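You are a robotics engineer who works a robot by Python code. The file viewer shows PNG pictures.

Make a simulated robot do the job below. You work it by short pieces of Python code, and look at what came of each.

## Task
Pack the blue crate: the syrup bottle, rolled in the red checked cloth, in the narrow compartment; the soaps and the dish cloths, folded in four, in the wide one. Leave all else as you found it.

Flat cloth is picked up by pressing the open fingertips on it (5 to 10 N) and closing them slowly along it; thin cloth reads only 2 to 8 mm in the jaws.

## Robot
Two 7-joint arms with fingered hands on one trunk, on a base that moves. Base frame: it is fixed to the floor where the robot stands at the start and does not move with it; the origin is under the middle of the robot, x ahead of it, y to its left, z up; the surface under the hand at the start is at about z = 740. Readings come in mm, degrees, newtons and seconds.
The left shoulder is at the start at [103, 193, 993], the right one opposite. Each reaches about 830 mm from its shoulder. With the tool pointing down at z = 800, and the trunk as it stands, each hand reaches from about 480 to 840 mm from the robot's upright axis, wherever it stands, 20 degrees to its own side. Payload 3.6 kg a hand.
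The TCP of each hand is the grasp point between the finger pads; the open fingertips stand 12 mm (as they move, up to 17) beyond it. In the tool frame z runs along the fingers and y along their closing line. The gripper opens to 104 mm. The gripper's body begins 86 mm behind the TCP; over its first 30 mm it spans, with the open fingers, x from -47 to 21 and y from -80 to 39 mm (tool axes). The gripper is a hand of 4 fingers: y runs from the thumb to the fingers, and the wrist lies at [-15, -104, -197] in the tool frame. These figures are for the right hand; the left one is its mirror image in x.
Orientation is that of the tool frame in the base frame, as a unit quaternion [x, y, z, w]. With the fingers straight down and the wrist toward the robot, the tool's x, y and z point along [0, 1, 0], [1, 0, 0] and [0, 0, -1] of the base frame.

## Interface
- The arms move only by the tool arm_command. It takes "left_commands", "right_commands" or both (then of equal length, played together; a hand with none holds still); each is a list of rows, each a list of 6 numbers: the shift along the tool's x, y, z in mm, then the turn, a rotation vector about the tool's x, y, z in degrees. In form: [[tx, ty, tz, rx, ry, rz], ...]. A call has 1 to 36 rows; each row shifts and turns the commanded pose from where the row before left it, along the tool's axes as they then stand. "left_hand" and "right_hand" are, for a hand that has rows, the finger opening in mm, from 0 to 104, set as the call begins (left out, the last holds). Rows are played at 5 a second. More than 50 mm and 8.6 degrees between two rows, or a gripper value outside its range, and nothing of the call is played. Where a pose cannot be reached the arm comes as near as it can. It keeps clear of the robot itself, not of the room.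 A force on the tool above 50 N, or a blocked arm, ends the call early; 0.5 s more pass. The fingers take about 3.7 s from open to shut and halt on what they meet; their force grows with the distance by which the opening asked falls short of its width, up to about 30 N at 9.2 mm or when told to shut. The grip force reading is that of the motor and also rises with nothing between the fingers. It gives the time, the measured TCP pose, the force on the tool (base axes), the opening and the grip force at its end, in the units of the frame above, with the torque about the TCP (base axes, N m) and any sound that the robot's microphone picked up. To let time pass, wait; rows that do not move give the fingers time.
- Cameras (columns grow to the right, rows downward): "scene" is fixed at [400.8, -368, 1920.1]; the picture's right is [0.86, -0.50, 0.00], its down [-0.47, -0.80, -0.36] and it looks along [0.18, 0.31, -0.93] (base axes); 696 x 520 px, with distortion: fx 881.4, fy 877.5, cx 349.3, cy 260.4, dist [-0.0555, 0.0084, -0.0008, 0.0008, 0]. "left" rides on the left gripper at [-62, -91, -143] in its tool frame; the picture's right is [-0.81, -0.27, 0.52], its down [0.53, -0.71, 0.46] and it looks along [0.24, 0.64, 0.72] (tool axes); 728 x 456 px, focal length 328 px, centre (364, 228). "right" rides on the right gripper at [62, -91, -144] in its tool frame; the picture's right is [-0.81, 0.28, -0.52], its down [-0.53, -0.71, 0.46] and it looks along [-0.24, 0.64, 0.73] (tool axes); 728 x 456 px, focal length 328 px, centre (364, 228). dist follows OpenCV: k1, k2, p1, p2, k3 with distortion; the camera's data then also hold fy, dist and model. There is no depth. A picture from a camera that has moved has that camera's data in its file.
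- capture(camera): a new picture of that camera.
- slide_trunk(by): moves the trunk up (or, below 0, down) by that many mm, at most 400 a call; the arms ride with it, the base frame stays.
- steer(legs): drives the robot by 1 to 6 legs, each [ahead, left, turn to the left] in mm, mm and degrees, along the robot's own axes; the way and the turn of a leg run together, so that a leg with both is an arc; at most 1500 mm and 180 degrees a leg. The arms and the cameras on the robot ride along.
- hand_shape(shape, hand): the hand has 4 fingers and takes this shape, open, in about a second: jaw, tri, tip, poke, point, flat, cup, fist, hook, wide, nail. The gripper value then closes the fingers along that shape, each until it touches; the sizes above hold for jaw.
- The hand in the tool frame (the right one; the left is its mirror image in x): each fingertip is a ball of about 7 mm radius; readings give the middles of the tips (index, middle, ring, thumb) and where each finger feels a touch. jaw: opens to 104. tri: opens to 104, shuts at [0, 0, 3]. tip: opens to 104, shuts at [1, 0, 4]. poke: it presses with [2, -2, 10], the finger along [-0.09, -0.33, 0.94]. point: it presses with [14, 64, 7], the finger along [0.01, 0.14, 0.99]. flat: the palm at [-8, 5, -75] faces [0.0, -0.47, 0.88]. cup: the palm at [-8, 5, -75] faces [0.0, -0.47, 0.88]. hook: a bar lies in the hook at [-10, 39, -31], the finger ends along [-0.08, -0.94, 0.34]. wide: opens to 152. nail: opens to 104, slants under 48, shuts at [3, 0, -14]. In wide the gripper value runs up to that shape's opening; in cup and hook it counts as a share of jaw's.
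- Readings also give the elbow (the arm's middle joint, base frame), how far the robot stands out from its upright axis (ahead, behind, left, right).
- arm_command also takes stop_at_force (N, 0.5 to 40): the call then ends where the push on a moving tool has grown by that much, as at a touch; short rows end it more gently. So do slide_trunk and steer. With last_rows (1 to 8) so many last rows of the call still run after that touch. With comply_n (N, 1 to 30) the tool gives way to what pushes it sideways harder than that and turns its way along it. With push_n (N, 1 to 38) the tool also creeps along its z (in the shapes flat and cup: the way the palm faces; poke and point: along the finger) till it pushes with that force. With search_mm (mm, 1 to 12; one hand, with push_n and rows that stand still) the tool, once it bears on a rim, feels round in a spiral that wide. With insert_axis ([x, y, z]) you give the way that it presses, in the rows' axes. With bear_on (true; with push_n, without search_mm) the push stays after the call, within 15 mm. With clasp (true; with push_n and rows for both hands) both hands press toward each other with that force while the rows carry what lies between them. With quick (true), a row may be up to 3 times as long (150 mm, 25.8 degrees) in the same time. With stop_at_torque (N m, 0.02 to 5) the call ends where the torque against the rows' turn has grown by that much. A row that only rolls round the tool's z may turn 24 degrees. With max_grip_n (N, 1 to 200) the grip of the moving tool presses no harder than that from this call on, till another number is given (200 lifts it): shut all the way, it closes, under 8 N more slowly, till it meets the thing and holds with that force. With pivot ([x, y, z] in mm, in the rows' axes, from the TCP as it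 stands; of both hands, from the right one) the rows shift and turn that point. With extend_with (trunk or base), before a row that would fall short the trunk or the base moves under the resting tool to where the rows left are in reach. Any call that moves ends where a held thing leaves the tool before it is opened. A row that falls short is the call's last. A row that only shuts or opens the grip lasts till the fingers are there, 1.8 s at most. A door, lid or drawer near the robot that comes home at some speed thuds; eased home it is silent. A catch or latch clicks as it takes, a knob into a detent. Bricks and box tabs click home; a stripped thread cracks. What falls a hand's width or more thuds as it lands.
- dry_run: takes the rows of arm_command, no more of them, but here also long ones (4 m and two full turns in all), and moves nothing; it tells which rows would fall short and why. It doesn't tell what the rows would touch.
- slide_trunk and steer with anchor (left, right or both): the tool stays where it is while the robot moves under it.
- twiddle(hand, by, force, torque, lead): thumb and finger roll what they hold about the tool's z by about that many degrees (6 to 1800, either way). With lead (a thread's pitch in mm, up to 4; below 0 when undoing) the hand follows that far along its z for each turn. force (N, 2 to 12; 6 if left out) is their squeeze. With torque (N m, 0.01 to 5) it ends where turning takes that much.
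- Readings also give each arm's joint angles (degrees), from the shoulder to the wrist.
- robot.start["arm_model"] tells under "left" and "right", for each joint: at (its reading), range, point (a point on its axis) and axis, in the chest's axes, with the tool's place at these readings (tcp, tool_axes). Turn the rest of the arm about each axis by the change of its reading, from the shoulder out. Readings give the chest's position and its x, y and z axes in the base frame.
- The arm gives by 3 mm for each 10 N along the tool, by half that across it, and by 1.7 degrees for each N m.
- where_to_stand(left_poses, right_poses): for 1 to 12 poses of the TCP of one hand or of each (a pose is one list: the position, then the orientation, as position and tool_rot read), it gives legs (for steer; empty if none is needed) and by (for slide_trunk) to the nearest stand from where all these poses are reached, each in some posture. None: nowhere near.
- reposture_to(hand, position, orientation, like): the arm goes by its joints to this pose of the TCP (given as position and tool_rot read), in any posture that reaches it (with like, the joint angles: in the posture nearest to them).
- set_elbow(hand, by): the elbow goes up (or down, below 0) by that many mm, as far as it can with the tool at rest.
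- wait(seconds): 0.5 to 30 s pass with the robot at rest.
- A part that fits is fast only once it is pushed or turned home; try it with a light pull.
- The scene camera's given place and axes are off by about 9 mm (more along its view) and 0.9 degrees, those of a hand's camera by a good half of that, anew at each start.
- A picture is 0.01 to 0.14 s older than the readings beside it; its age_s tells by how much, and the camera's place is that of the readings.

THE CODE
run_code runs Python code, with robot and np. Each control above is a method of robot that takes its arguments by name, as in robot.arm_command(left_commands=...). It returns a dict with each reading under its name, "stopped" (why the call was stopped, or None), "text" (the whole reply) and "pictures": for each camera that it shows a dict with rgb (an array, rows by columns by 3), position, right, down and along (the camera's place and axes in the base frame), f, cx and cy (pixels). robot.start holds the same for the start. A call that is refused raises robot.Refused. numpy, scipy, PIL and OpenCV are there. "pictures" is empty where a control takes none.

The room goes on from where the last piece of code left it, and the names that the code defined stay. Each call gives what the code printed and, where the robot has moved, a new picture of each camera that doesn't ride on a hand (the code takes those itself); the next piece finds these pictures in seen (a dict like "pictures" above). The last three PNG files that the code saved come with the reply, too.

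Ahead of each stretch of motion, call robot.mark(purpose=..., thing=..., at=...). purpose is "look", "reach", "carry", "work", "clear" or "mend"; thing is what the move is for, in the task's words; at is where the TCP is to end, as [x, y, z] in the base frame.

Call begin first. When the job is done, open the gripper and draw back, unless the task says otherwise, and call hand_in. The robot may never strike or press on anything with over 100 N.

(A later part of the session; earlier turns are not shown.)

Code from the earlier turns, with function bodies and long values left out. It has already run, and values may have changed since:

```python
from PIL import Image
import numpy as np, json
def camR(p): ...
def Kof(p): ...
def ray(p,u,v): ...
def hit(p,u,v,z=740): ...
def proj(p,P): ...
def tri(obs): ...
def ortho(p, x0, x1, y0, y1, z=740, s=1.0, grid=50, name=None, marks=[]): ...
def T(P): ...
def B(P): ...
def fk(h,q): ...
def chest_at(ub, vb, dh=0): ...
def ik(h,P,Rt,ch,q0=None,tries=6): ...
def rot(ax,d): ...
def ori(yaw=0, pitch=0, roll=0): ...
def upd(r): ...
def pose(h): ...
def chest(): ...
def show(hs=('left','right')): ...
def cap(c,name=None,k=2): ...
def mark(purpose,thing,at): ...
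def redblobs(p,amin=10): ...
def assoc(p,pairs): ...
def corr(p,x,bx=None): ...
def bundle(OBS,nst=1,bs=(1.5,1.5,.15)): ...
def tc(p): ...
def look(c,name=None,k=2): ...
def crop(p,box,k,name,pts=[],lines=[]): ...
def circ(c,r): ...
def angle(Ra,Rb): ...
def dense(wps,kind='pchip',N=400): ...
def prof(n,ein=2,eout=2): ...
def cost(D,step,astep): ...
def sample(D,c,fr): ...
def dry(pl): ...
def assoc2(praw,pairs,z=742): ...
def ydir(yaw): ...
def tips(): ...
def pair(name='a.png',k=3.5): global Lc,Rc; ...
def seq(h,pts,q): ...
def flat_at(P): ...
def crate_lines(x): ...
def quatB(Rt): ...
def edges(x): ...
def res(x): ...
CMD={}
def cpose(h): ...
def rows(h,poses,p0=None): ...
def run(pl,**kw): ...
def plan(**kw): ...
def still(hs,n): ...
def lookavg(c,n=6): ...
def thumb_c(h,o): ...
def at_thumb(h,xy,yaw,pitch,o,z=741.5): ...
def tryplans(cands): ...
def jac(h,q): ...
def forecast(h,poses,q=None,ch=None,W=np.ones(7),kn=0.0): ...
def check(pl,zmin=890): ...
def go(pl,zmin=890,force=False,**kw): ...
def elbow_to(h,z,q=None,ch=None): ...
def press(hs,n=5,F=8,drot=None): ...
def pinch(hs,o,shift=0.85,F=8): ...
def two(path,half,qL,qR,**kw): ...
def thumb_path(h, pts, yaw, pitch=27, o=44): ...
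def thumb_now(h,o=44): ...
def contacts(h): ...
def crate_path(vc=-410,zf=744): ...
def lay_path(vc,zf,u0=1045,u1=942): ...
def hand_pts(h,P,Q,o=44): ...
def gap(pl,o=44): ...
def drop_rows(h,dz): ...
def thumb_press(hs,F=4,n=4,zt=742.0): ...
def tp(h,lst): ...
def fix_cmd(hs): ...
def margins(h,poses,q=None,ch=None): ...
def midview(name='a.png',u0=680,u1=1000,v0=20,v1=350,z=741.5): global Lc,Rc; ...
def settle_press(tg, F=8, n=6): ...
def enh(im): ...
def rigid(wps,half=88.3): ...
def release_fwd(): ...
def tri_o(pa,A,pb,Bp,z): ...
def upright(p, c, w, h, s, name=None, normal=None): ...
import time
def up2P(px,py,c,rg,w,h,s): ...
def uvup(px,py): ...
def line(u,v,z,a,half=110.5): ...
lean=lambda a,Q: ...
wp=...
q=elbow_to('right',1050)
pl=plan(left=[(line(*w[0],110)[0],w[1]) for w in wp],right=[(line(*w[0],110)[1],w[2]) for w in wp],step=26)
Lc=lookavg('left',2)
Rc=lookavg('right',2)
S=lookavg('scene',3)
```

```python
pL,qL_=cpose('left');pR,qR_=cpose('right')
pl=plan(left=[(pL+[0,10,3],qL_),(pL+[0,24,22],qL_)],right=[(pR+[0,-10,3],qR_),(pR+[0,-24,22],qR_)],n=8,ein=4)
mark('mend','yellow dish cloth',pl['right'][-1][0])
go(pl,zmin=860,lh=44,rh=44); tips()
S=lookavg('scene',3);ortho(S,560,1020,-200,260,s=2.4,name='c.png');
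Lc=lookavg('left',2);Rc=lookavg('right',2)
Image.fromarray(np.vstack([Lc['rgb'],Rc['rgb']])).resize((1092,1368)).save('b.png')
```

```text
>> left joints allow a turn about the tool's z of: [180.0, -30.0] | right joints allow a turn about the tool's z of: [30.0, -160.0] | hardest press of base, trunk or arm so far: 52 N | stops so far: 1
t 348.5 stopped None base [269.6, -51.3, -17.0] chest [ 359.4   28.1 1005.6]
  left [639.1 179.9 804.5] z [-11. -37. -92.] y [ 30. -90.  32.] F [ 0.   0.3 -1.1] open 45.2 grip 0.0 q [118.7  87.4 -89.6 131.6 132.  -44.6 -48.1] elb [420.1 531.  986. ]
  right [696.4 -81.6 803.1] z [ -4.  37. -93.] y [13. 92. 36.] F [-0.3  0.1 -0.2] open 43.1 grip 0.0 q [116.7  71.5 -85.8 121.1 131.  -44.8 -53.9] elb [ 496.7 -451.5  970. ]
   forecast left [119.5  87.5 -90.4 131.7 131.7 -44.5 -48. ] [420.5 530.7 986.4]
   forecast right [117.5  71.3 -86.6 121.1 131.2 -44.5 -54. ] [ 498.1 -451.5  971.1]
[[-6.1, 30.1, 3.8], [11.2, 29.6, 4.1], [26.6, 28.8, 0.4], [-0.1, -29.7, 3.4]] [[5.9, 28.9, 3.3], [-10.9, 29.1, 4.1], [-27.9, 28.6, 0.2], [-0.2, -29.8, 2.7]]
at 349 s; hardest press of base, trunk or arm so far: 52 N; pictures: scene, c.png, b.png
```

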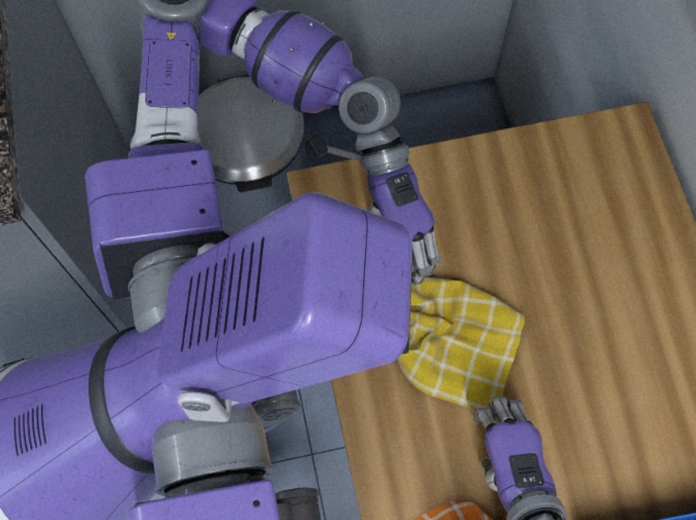

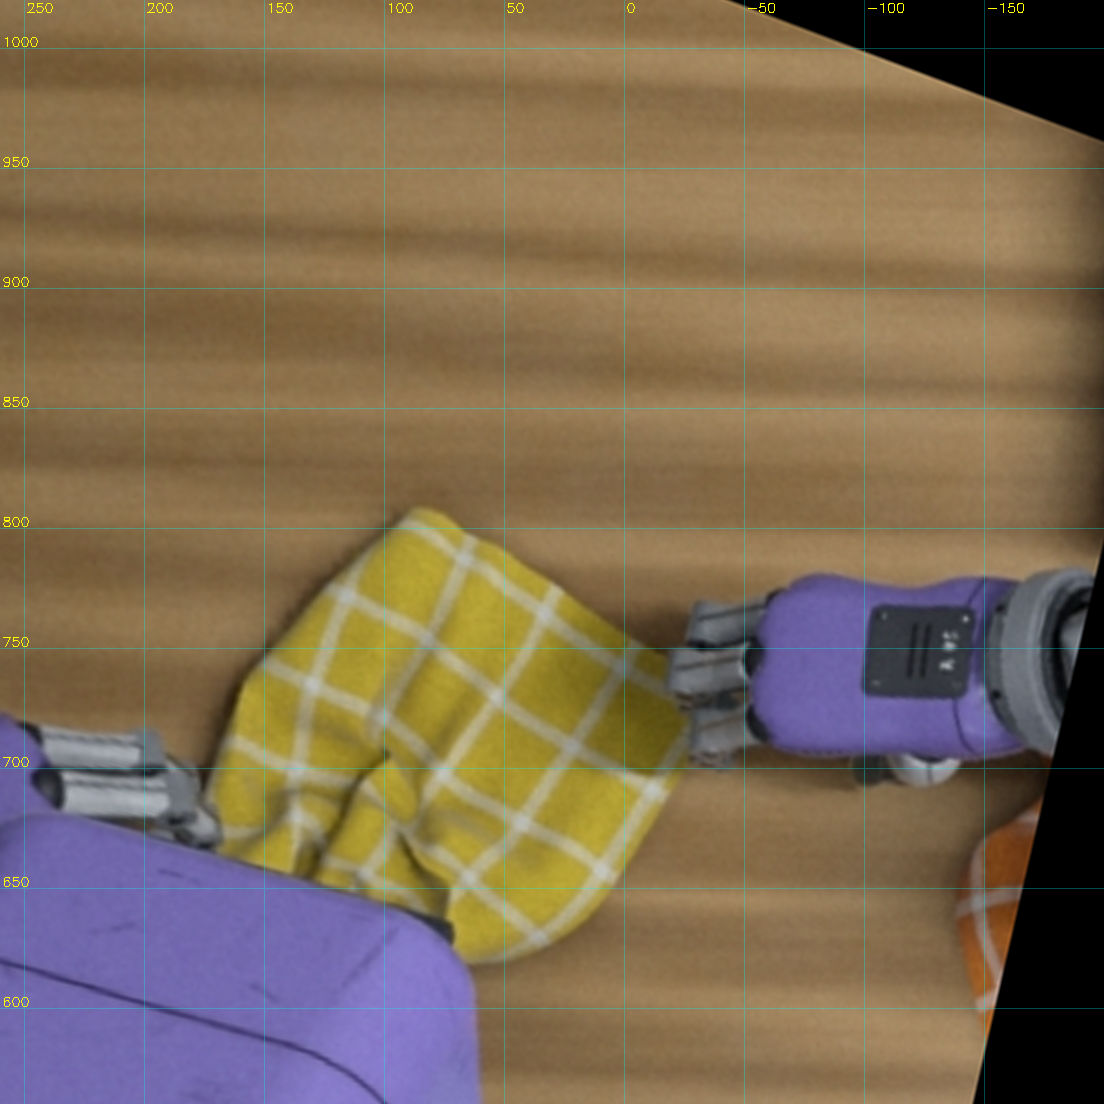

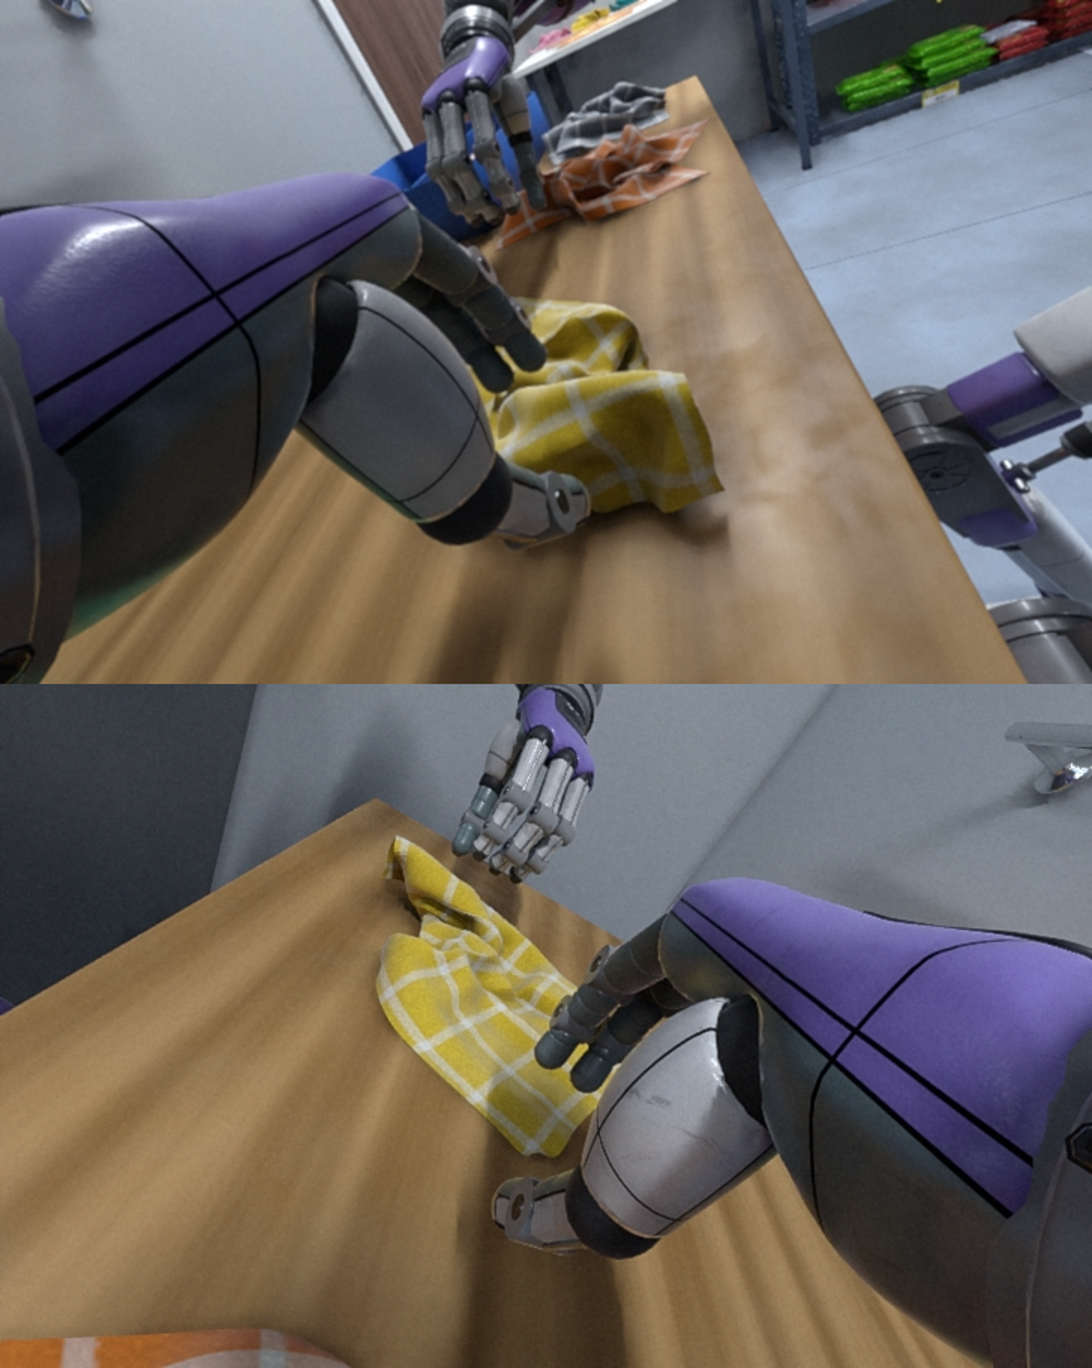

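```python
Image.fromarray(np.hstack([ortho(Rc,560,840,-80,220,z=742,s=2.7),ortho(Lc,560,840,-80,220,z=742,s=2.7)])).save('a.png')
PR,QR=at_thumb('right',(719,-17),45,22,44,z=748)
pl=plan(right=[(PR+[-3,-12,22],ori(55,22)),(PR,QR)],step=25,eout=3)
print(margins('right',pl['right']))
d=plan(right=[at_thumb('right',p,y,22,44) for p,y in [((790,-22),38),((850,-50),28),((890,-100),17),((905,-140),10)]],start={'right':pl['right'][-1]},step=22)
print(margins('right',pl['right']+d['right']))
```

```text
(array([ 45.,  76.,  49.,   6.,  36.,  70., 117.]), 928, array([108.,  57., -87., 138.,  28., -45.,  55.]), array([ 556., -411.,  928.]))
(array([ 45.,  72.,  49.,   6.,  36.,  65., 108.]), 925, array([109.,  53., -81., 108.,  27., -50.,  64.]), array([ 573., -398.,  929.]))
at 349 s; hardest press of base, trunk or arm so far: 52 N; pictures: a.png
```

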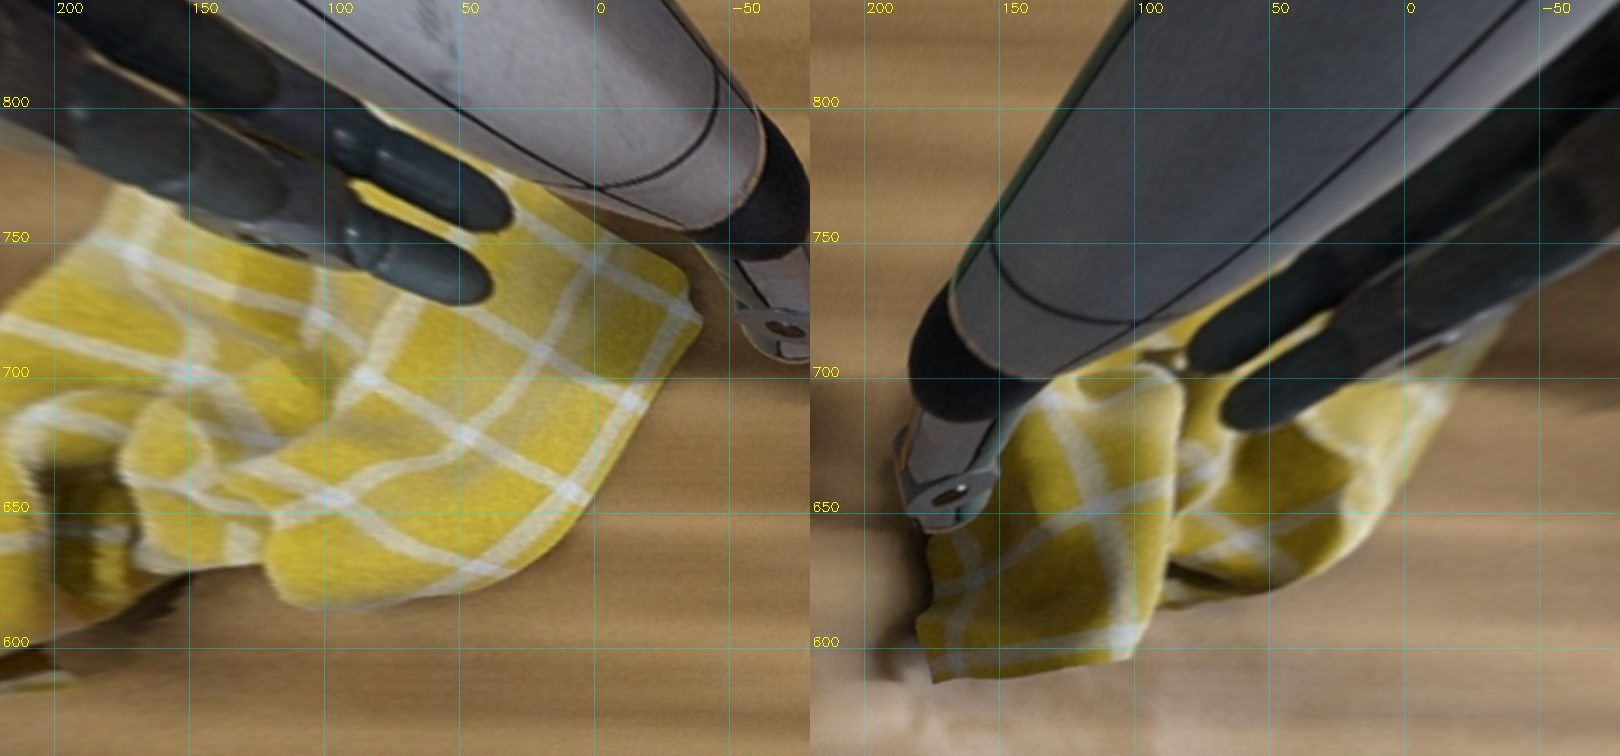

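```python
PR,QR=at_thumb('right',(719,-19),55,22,44,z=749)
pl=plan(right=[(PR+[-3,-12,22],ori(62,22)),(PR,QR)],step=25,eout=3)
mark('mend','yellow dish cloth',[930,-135,765])
go(pl,zmin=860)
thumb_press(['right'],n=5)
d=plan(right=tp('right',[(790,-22,45,22),(850,-48,33,22),(892,-98,20,22),(908,-140,10,22)]),step=22)
d={'right':still(['right'],1)['right']+d['right']}
go(d,zmin=860,push_n=4)
S=lookavg('scene',3);ortho(S,560,1020,-200,260,s=2.4,name='c.png');
Lc=lookavg('left',2);Rc=lookavg('right',2)
Image.fromarray(np.vstack([Lc['rgb'],Rc['rgb']])).resize((1092,1368)).save('b.png')
```

```text
>> right joints allow a turn about the tool's z of: [120.0, -10.0] | hardest press of base, trunk or arm so far: 52 N | stops so far: 1
t 350.4 stopped None base [269.6, -51.3, -17.0] chest [ 359.3   28.2 1006.3]
  right [736.4   0.3 771.3] z [ 21.  30. -93.] y [53. 76. 37.] F [-0.2 -0.2 -0.1] open 43.1 grip 0.1 q [115.4  59.  -93.3 134.   41.  -32.   41. ] elb [ 553.2 -417.5  951. ]
   forecast right [113.4  58.9 -90.8 134.1  41.6 -32.9  39.9] [ 552.2 -417.8  945.2]
t 351.6 stopped None base [269.6, -51.3, -17.0] chest [ 359.1   28.1 1006.3]
  right [737.2   0.8 763.6] z [ 21.  30. -93.] y [53. 76. 37.] F [-0.3 -0.7  2.8] open 43.5 grip 0.0 q [114.   58.6 -93.3 133.3  39.6 -31.7  41.1] elb [ 553.9 -416.2  946. ]
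[array([719.1, -19.4, 740.5])]
>> right_touch: [-, -, -, [4.2, -31.3, 12.5]] | right joints allow a turn about the tool's z of: [140.0, -30.0] | hardest press of base, trunk or arm so far: 52 N | stops so far: 1
t 355.1 stopped None base [269.5, -51.3, -17.0] chest [ 358.9   28.4 1006.3]
  right [ 935.1 -138.4  762.9] z [ 37.   7. -93.] y [92. 15. 37.] F [-0.1  1.4  3.9] open 43.9 grip 0.1 q [105.8  52.1 -77.1 106.5  26.7 -50.3  62. ] elb [ 572.5 -394.9  919. ]
   forecast right [109.7  52.7 -82.  106.7  26.5 -49.3  64.6] [ 574.9 -396.2  930.3]
at 355 s; hardest press of base, trunk or arm so far: 52 N; pictures: scene, c.png, b.png
```

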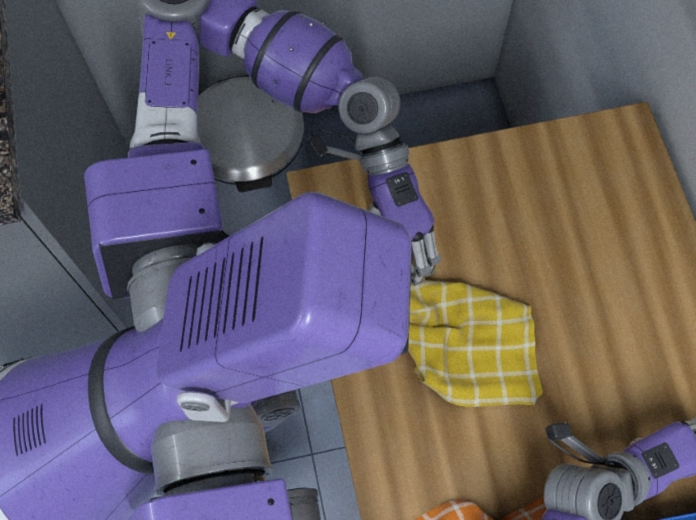

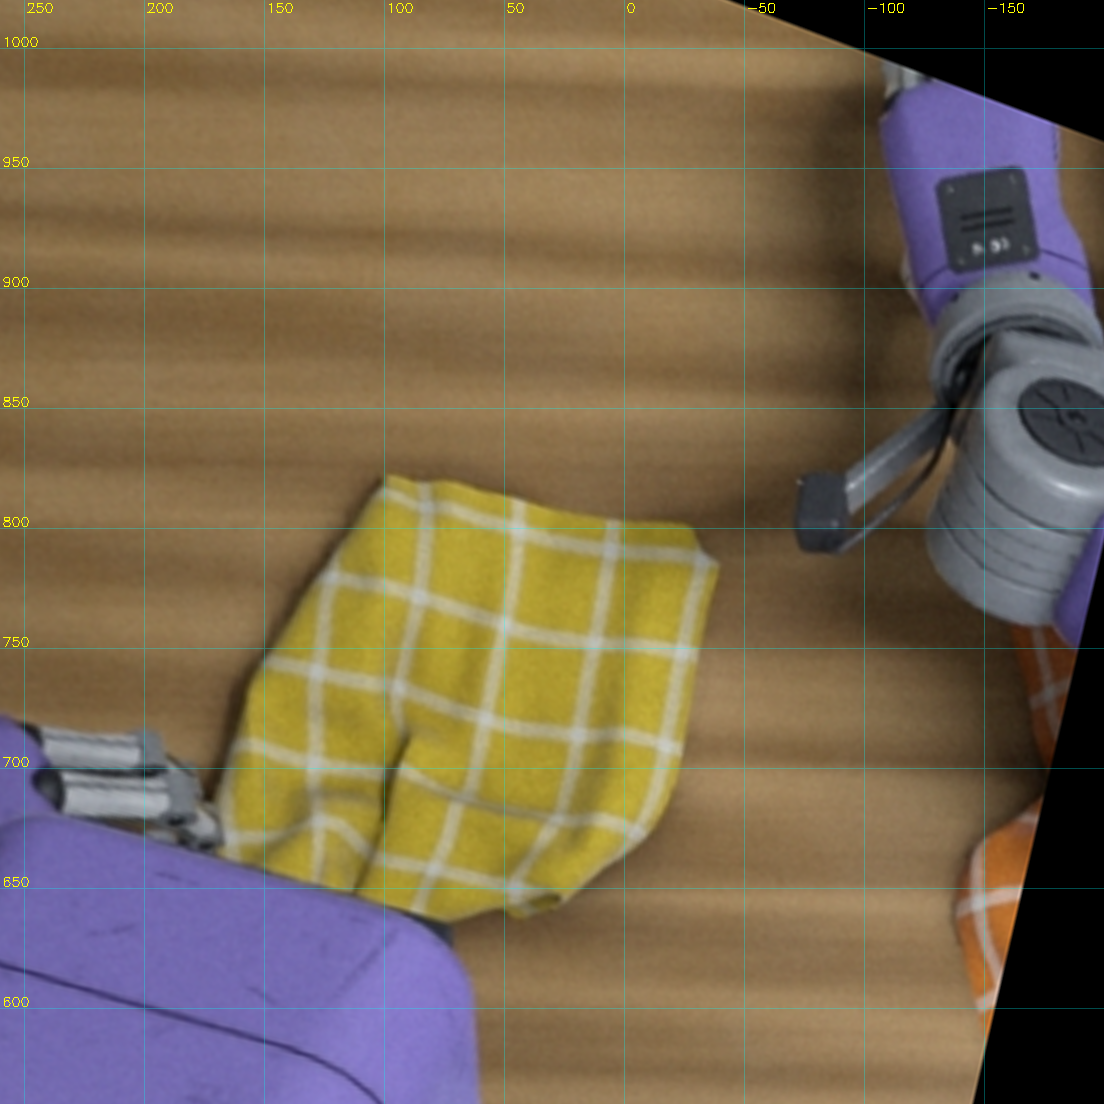

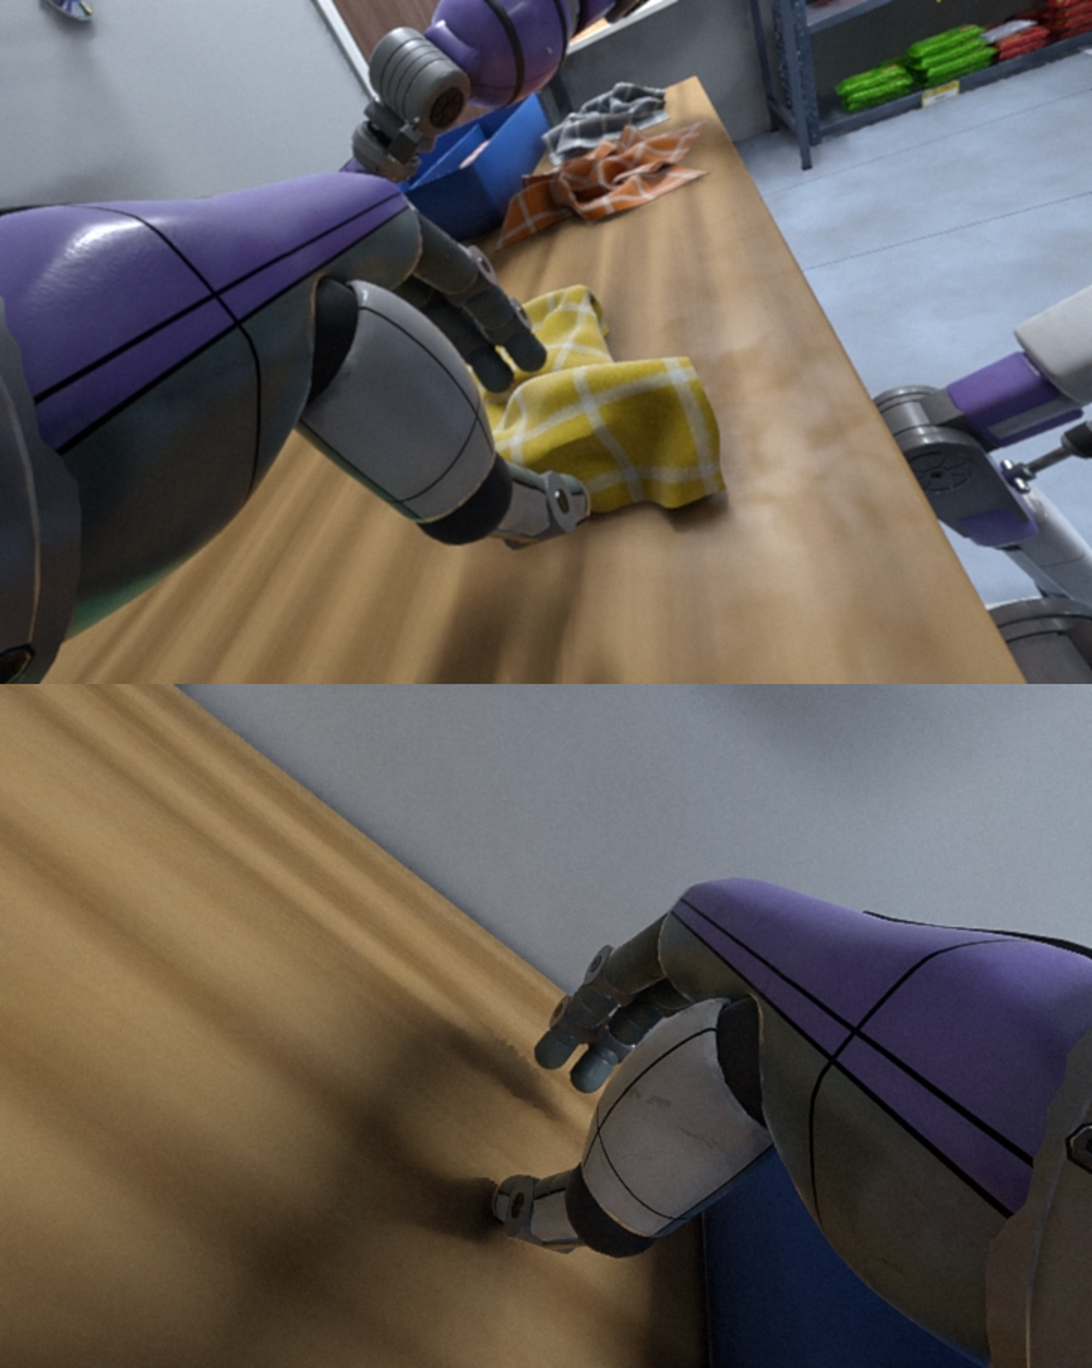

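```python
fix_cmd(['right']); pR,qR_=cpose('right')
PR,QR=at_thumb('right',(781,-13),45,24,44,z=749)
pl=plan(right=[(pR+[-6,4,22],qR_),(PR+[8,-14,24],ori(40,24)),(PR,QR)],step=32,eout=3)
mark('mend','yellow dish cloth',[800,-105,765])
go(pl,zmin=860)
thumb_press(['right'],F=6,n=6)
d=plan(right=tp('right',[(785,-70,42,24),(795,-125,36,24)]),step=15)
go(d,zmin=860,push_n=6)
S=lookavg('scene',3);ortho(S,560,1020,-200,260,s=2.4,name='c.png');
Lc=lookavg('left',2);Rc=lookavg('right',2)
Image.fromarray(np.vstack([Lc['rgb'],Rc['rgb']])).resize((1092,1368)).save('b.png')
```

```text
>> right joints allow a turn about the tool's z of: [130.0, -20.0] | hardest press of base, trunk or arm so far: 52 N | stops so far: 1
t 357.5 stopped None base [269.6, -51.3, -17.0] chest [ 359.1   28.1 1007.2]
  right [800.8   2.2 771.2] z [ 30.  28. -91.] y [64. 65. 41.] F [ 0.2  0.2 -0.2] open 44.5 grip 0.1 q [105.8  52.7 -81.8 125.9  33.6 -39.1  46.2] elb [ 569.9 -396.7  918. ]
   forecast right [107.2  52.8 -82.8 125.6  34.7 -38.2  46.6] [ 571.1 -396.4  921.4]
t 359.1 stopped None base [269.6, -51.3, -17.0] chest [ 358.7   28.1 1007.2]
  right [803.2   4.  764.2] z [ 30.  28. -91.] y [64. 65. 41.] F [-0.2 -0.7  5.2] open 43.1 grip 0.0 q [104.8  51.9 -81.9 124.9  32.6 -38.7  46.1] elb [ 570.9 -393.3  913. ]
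[array([782.7, -12.2, 740.1])]
>> right_touch: [-, -, -, [4.3, -33.0, 12.5]] | right joints allow a turn about the tool's z of: [130.0, -10.0] | hardest press of base, trunk or arm so far: 52 N | stops so far: 1
t 361.6 stopped None base [269.6, -51.3, -17.0] chest [ 357.9   28.7 1007.3]
  right [ 820.6 -106.6  764.6] z [ 33.  25. -91.] y [73. 54. 42.] F [ 0.3  4.8 18.2] open 46.5 grip 0.0 q [103.   68.1 -80.2 123.8  38.7 -28.4  42.4] elb [ 502.9 -444.4  938. ]
   forecast right [104.8  69.2 -82.2 124.6  37.9 -28.8  43.4] [ 499.8 -446.7  943.7]
at 362 s; hardest press of base, trunk or arm so far: 52 N; pictures: scene, c.png, b.png
```

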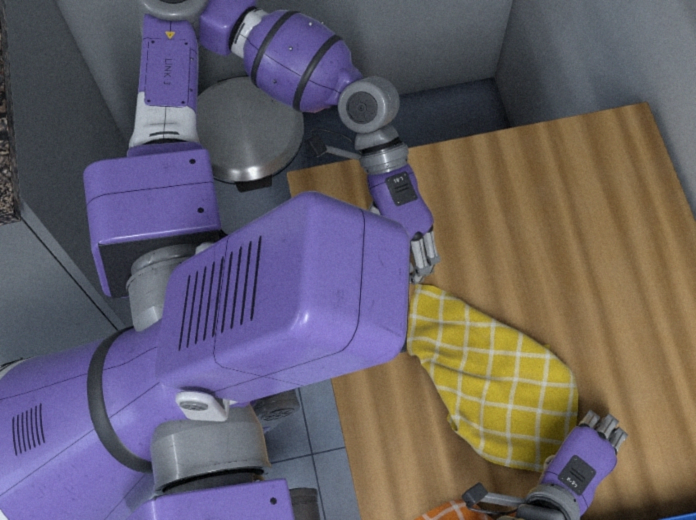

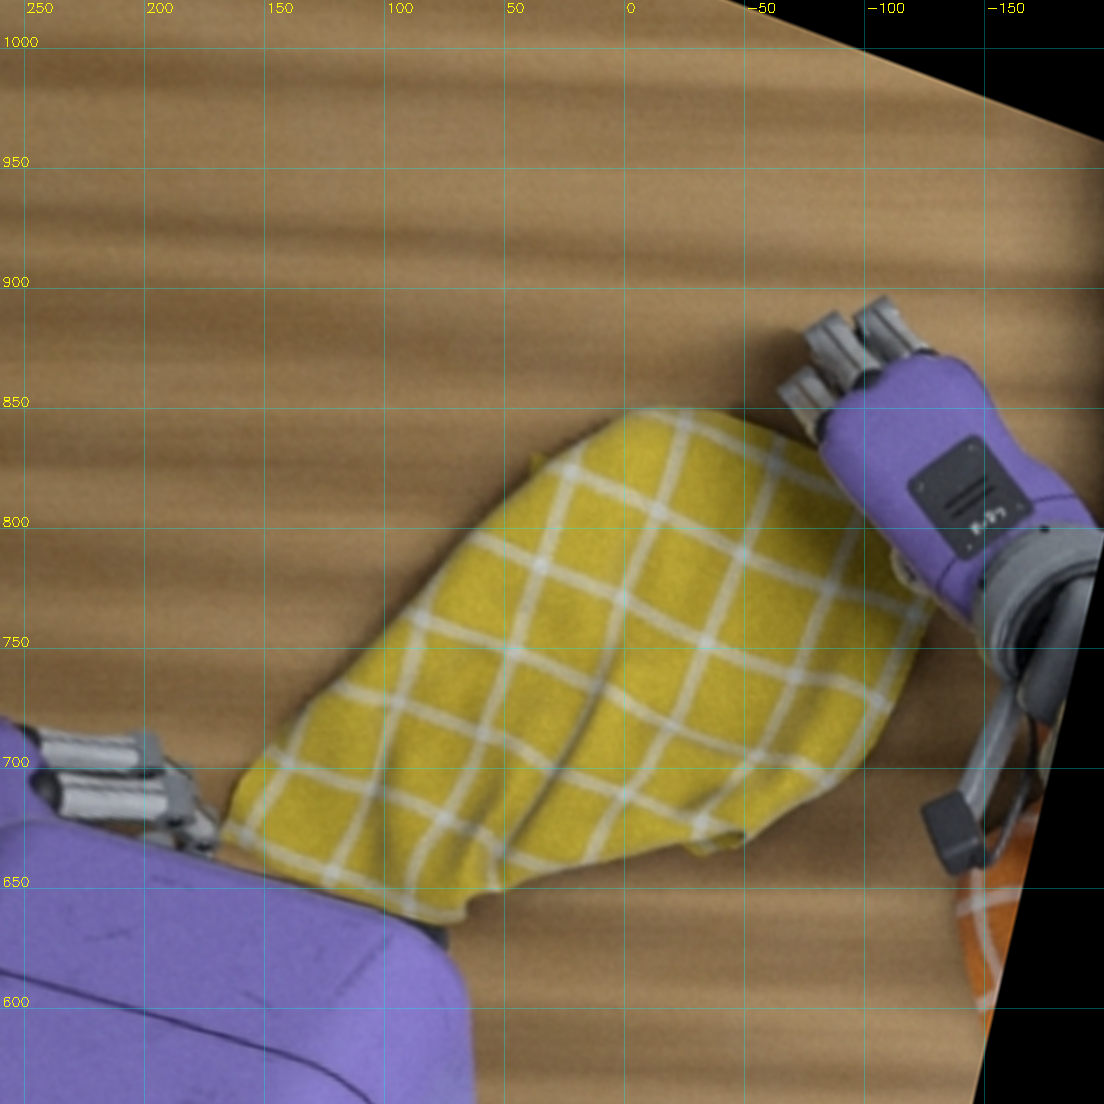

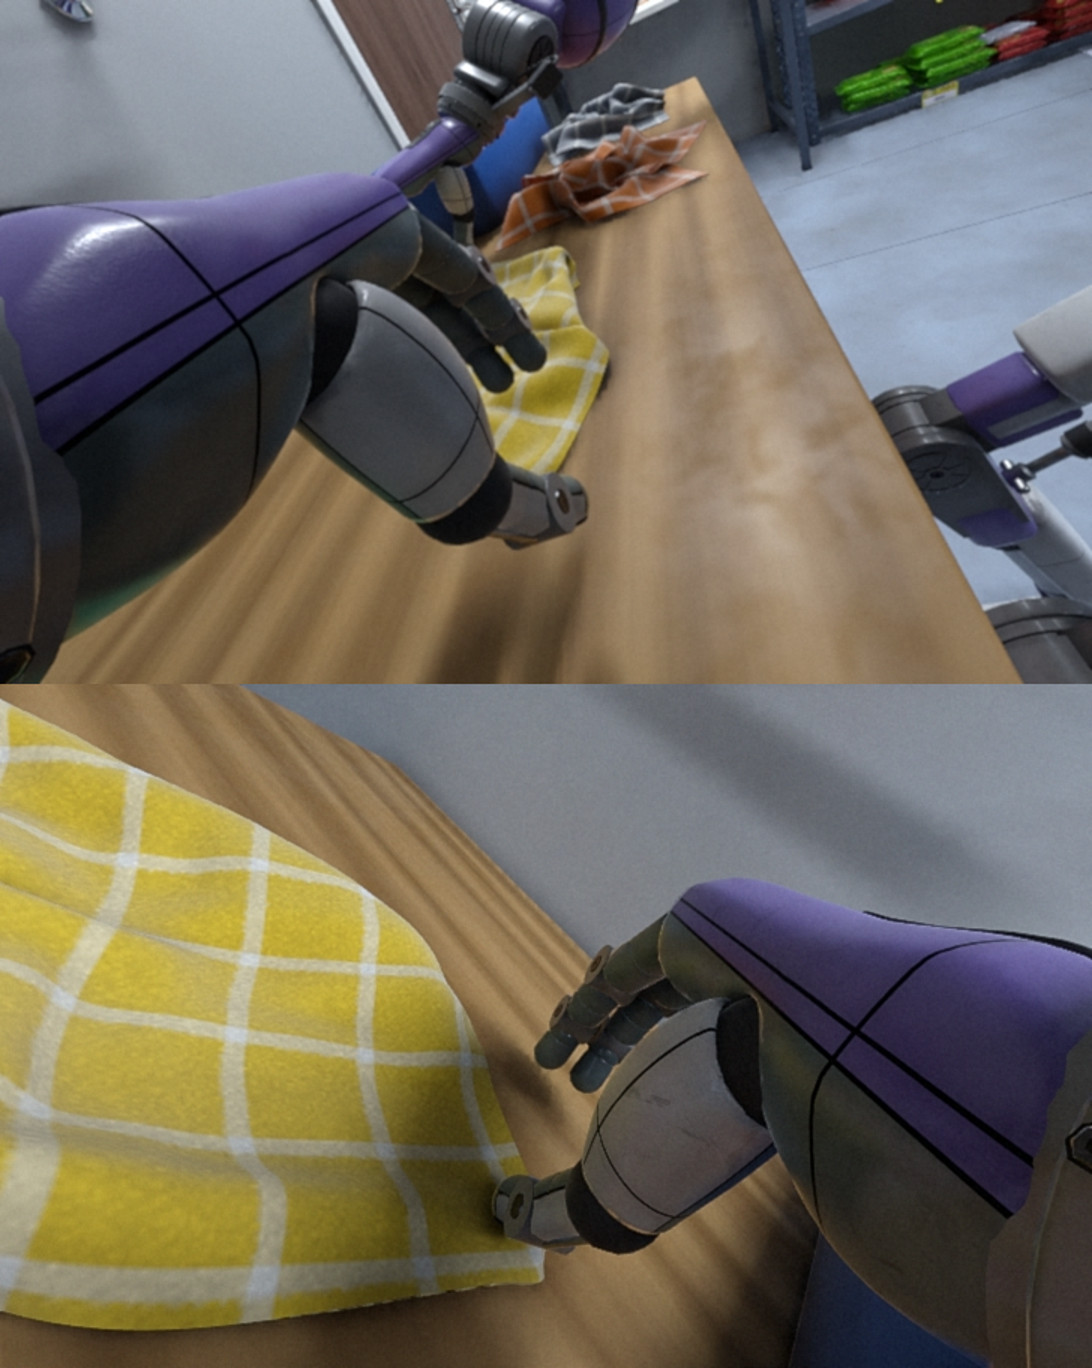

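```python
PL,QL=at_thumb('left',(834,46),-88,27,44,z=775)
pl=plan(left=[([760,130,815],ori(-82,25)),(PL,QL)],step=32,eout=3)
print(margins('left',pl['left']),gap({'left':pl['left'],'right':[pose('right')]*len(pl['left'])}))
mark('mend','yellow dish cloth',PL)
go(pl,zmin=860)
Lc=lookavg('left',5);S=lookavg('scene',5)
Image.fromarray(np.hstack([enh(crop(Lc,(300,220,500,420),4,None)),enh(ortho(Lc,780,880,-10,90,z=741.5,s=8,grid=20))])).save('a.png')
crop(Lc,(0,0,728,456),2,'b.png');
```

```text
(array([ 51.,  61.,  57.,  14.,  27.,  70., 106.]), 948, array([117.,  40., -85.,  87., 137., -45., -66.]), array([631., 396., 948.])) [282, 268, 246, 224, 200, 175, 149, 121, 100, 85, 78]
>> right_touch: [-, -, -, [3.8, -30.5, 12.8]] | left joints allow a turn about the tool's z of: [130.0, -50.0] | hardest press of base, trunk or arm so far: 52 N | stops so far: 1
t 365.0 stopped None base [269.6, -51.3, -17.0] chest [ 358.    28.2 1006.7]
  left [837.7  21.2 801.2] z [  2. -45. -89.] y [  4. -89.  45.] F [-0.4  0.6 -1. ] open 45.0 grip 0.1 q [117.1  39.7 -85.1  86.9 136.8 -45.3 -65.8] elb [630.9 395.7 947. ]
   forecast left [117.2  39.5 -85.5  86.6 137.3 -45.4 -66.4] [630.6 395.9 947.7]
at 365 s; hardest press of base, trunk or arm so far: 52 N; pictures: scene, a.png, b.png
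```

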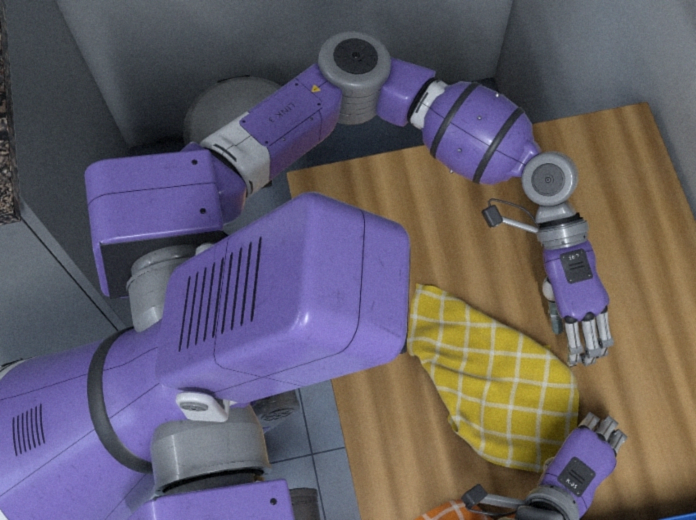

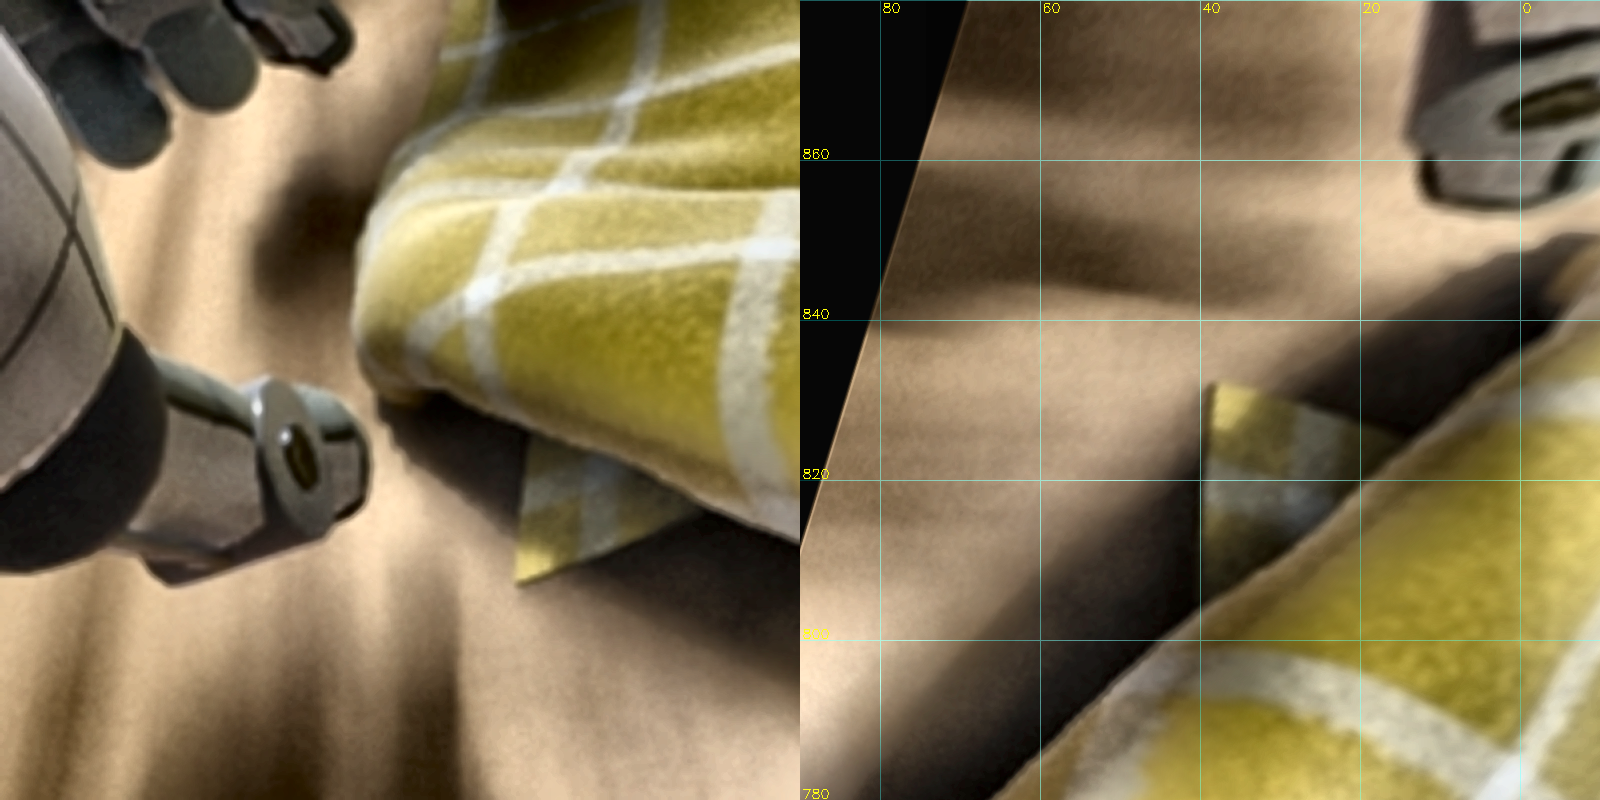

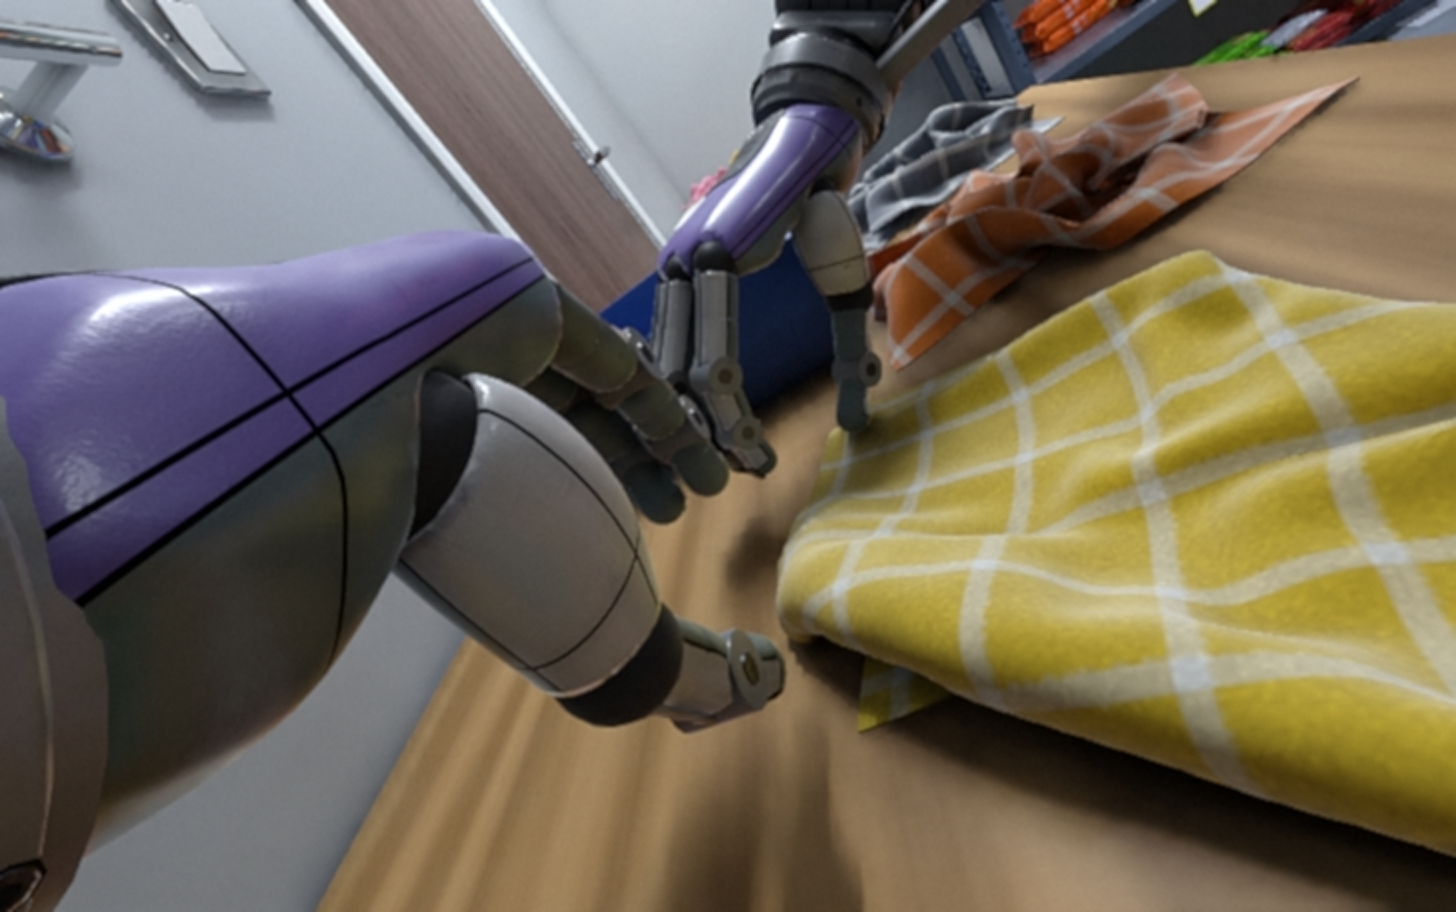

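```python
Ql=lambda p,z:at_thumb('left',p,-88,32,44,z=z)
pl=plan(left=[Ql((838,48),752),Ql((829,37),746.5),Ql((822,29),746)],step=14,eout=2)
go(pl,zmin=860)
thumb_press(['left'],F=6,n=5)
Lc=lookavg('left',2); crop(Lc,(280,180,560,420),4,'a.png');
```

```text
>> right_touch: [-, -, -, [4.2, -31.2, 11.7]] | left joints allow a turn about the tool's z of: [130.0, -60.0] | hardest press of base, trunk or arm so far: 52 N | stops so far: 1
t 366.7 stopped None base [269.6, -51.3, -17.0] chest [ 358.    28.4 1007. ]
  left [825.1   6.8 774.7] z [  2. -53. -85.] y [  3. -84.  53.] F [-0.2  0.7 -1.3] open 45.0 grip 0.0 q [109.9  39.8 -82.7  88.3 140.1 -41.4 -73. ] elb [623.3 396.6 917. ]
   forecast left [109.8  39.5 -82.4  87.9 139.5 -41.8 -72.7] [622.9 395.5 916.1]
t 368.2 stopped None base [269.6, -51.3, -17.0] chest [ 357.8   28.6 1007.1]
  left [826.2   2.5 766.6] z [  2. -53. -85.] y [  3. -84.  53.] F [-1.   1.7  5.4] open 44.3 grip 0.2 q [108.9  38.7 -82.5  87.3 139.6 -41.1 -73.5] elb [624.7 391.9 912. ]
[array([821.7,  24.5, 739. ])]
at 368 s; hardest press of base, trunk or arm so far: 52 N; pictures: scene, a.png
```

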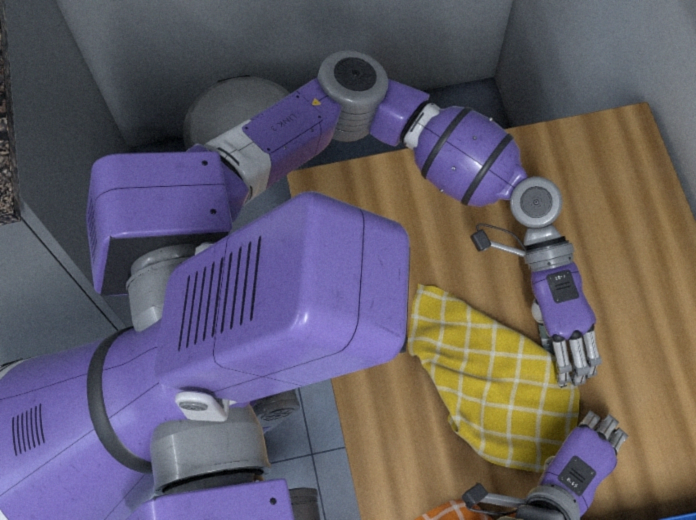

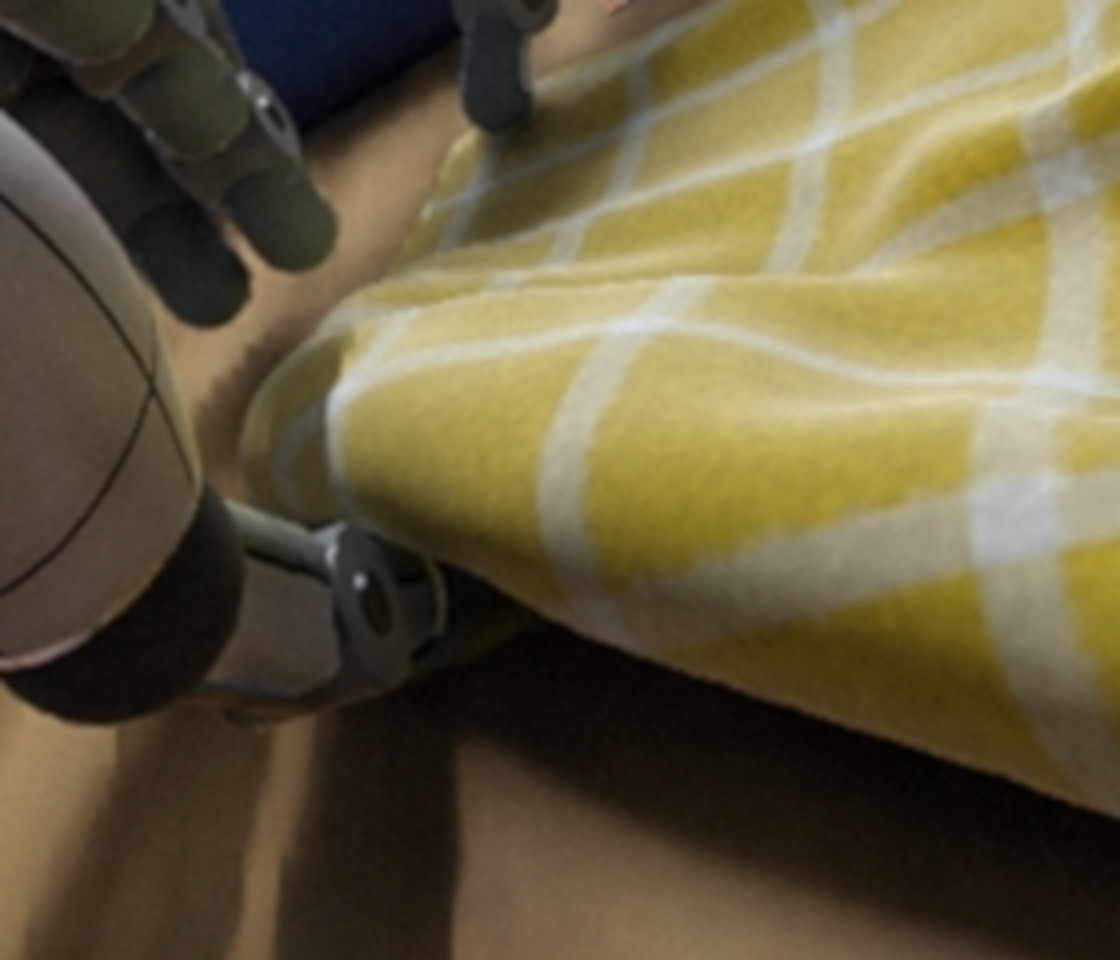

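```python
print(thumb_now('right'))
d=plan(left=tp('left',[(848,58,-86,31),(872,88,-82,29)]),step=13)
go(d,zmin=860,push_n=6)
print(thumb_now('left'),thumb_now('right'))
S=lookavg('scene',3);ortho(S,560,1020,-200,260,s=2.4,name='c.png');
Lc=lookavg('left',2);Rc=lookavg('right',2)
Image.fromarray(np.vstack([Lc['rgb'],Rc['rgb']])).resize((1092,1368)).save('b.png')
```

```text
[ 797.8 -120.4  739.7]
>> left_touch: [-, -, -, [-4.1, -30.1, 12.1]] | left joints allow a turn about the tool's z of: [100.0, -50.0] | hardest press of base, trunk or arm so far: 52 N | stops so far: 1
t 370.5 stopped None base [269.5, -51.3, -17.0] chest [ 356.8   27.9 1007.2]
  left [878.2  55.9 765.1] z [  7. -48. -87.] y [ 12. -87.  49.] F [-3.5 -4.4 18.8] open 48.6 grip 0.1 q [109.7  39.3 -79.9  76.9 138.4 -47.2 -73.9] elb [624.8 394.9 917. ]
   forecast left [110.8  40.5 -81.7  77.2 140.3 -47.1 -74.8] [621.4 400.2 922.4]
[871.7  78.9 738.7] [ 797.3 -121.2  737.7]
at 371 s; hardest press of base, trunk or arm so far: 52 N; pictures: scene, c.png, b.png
```

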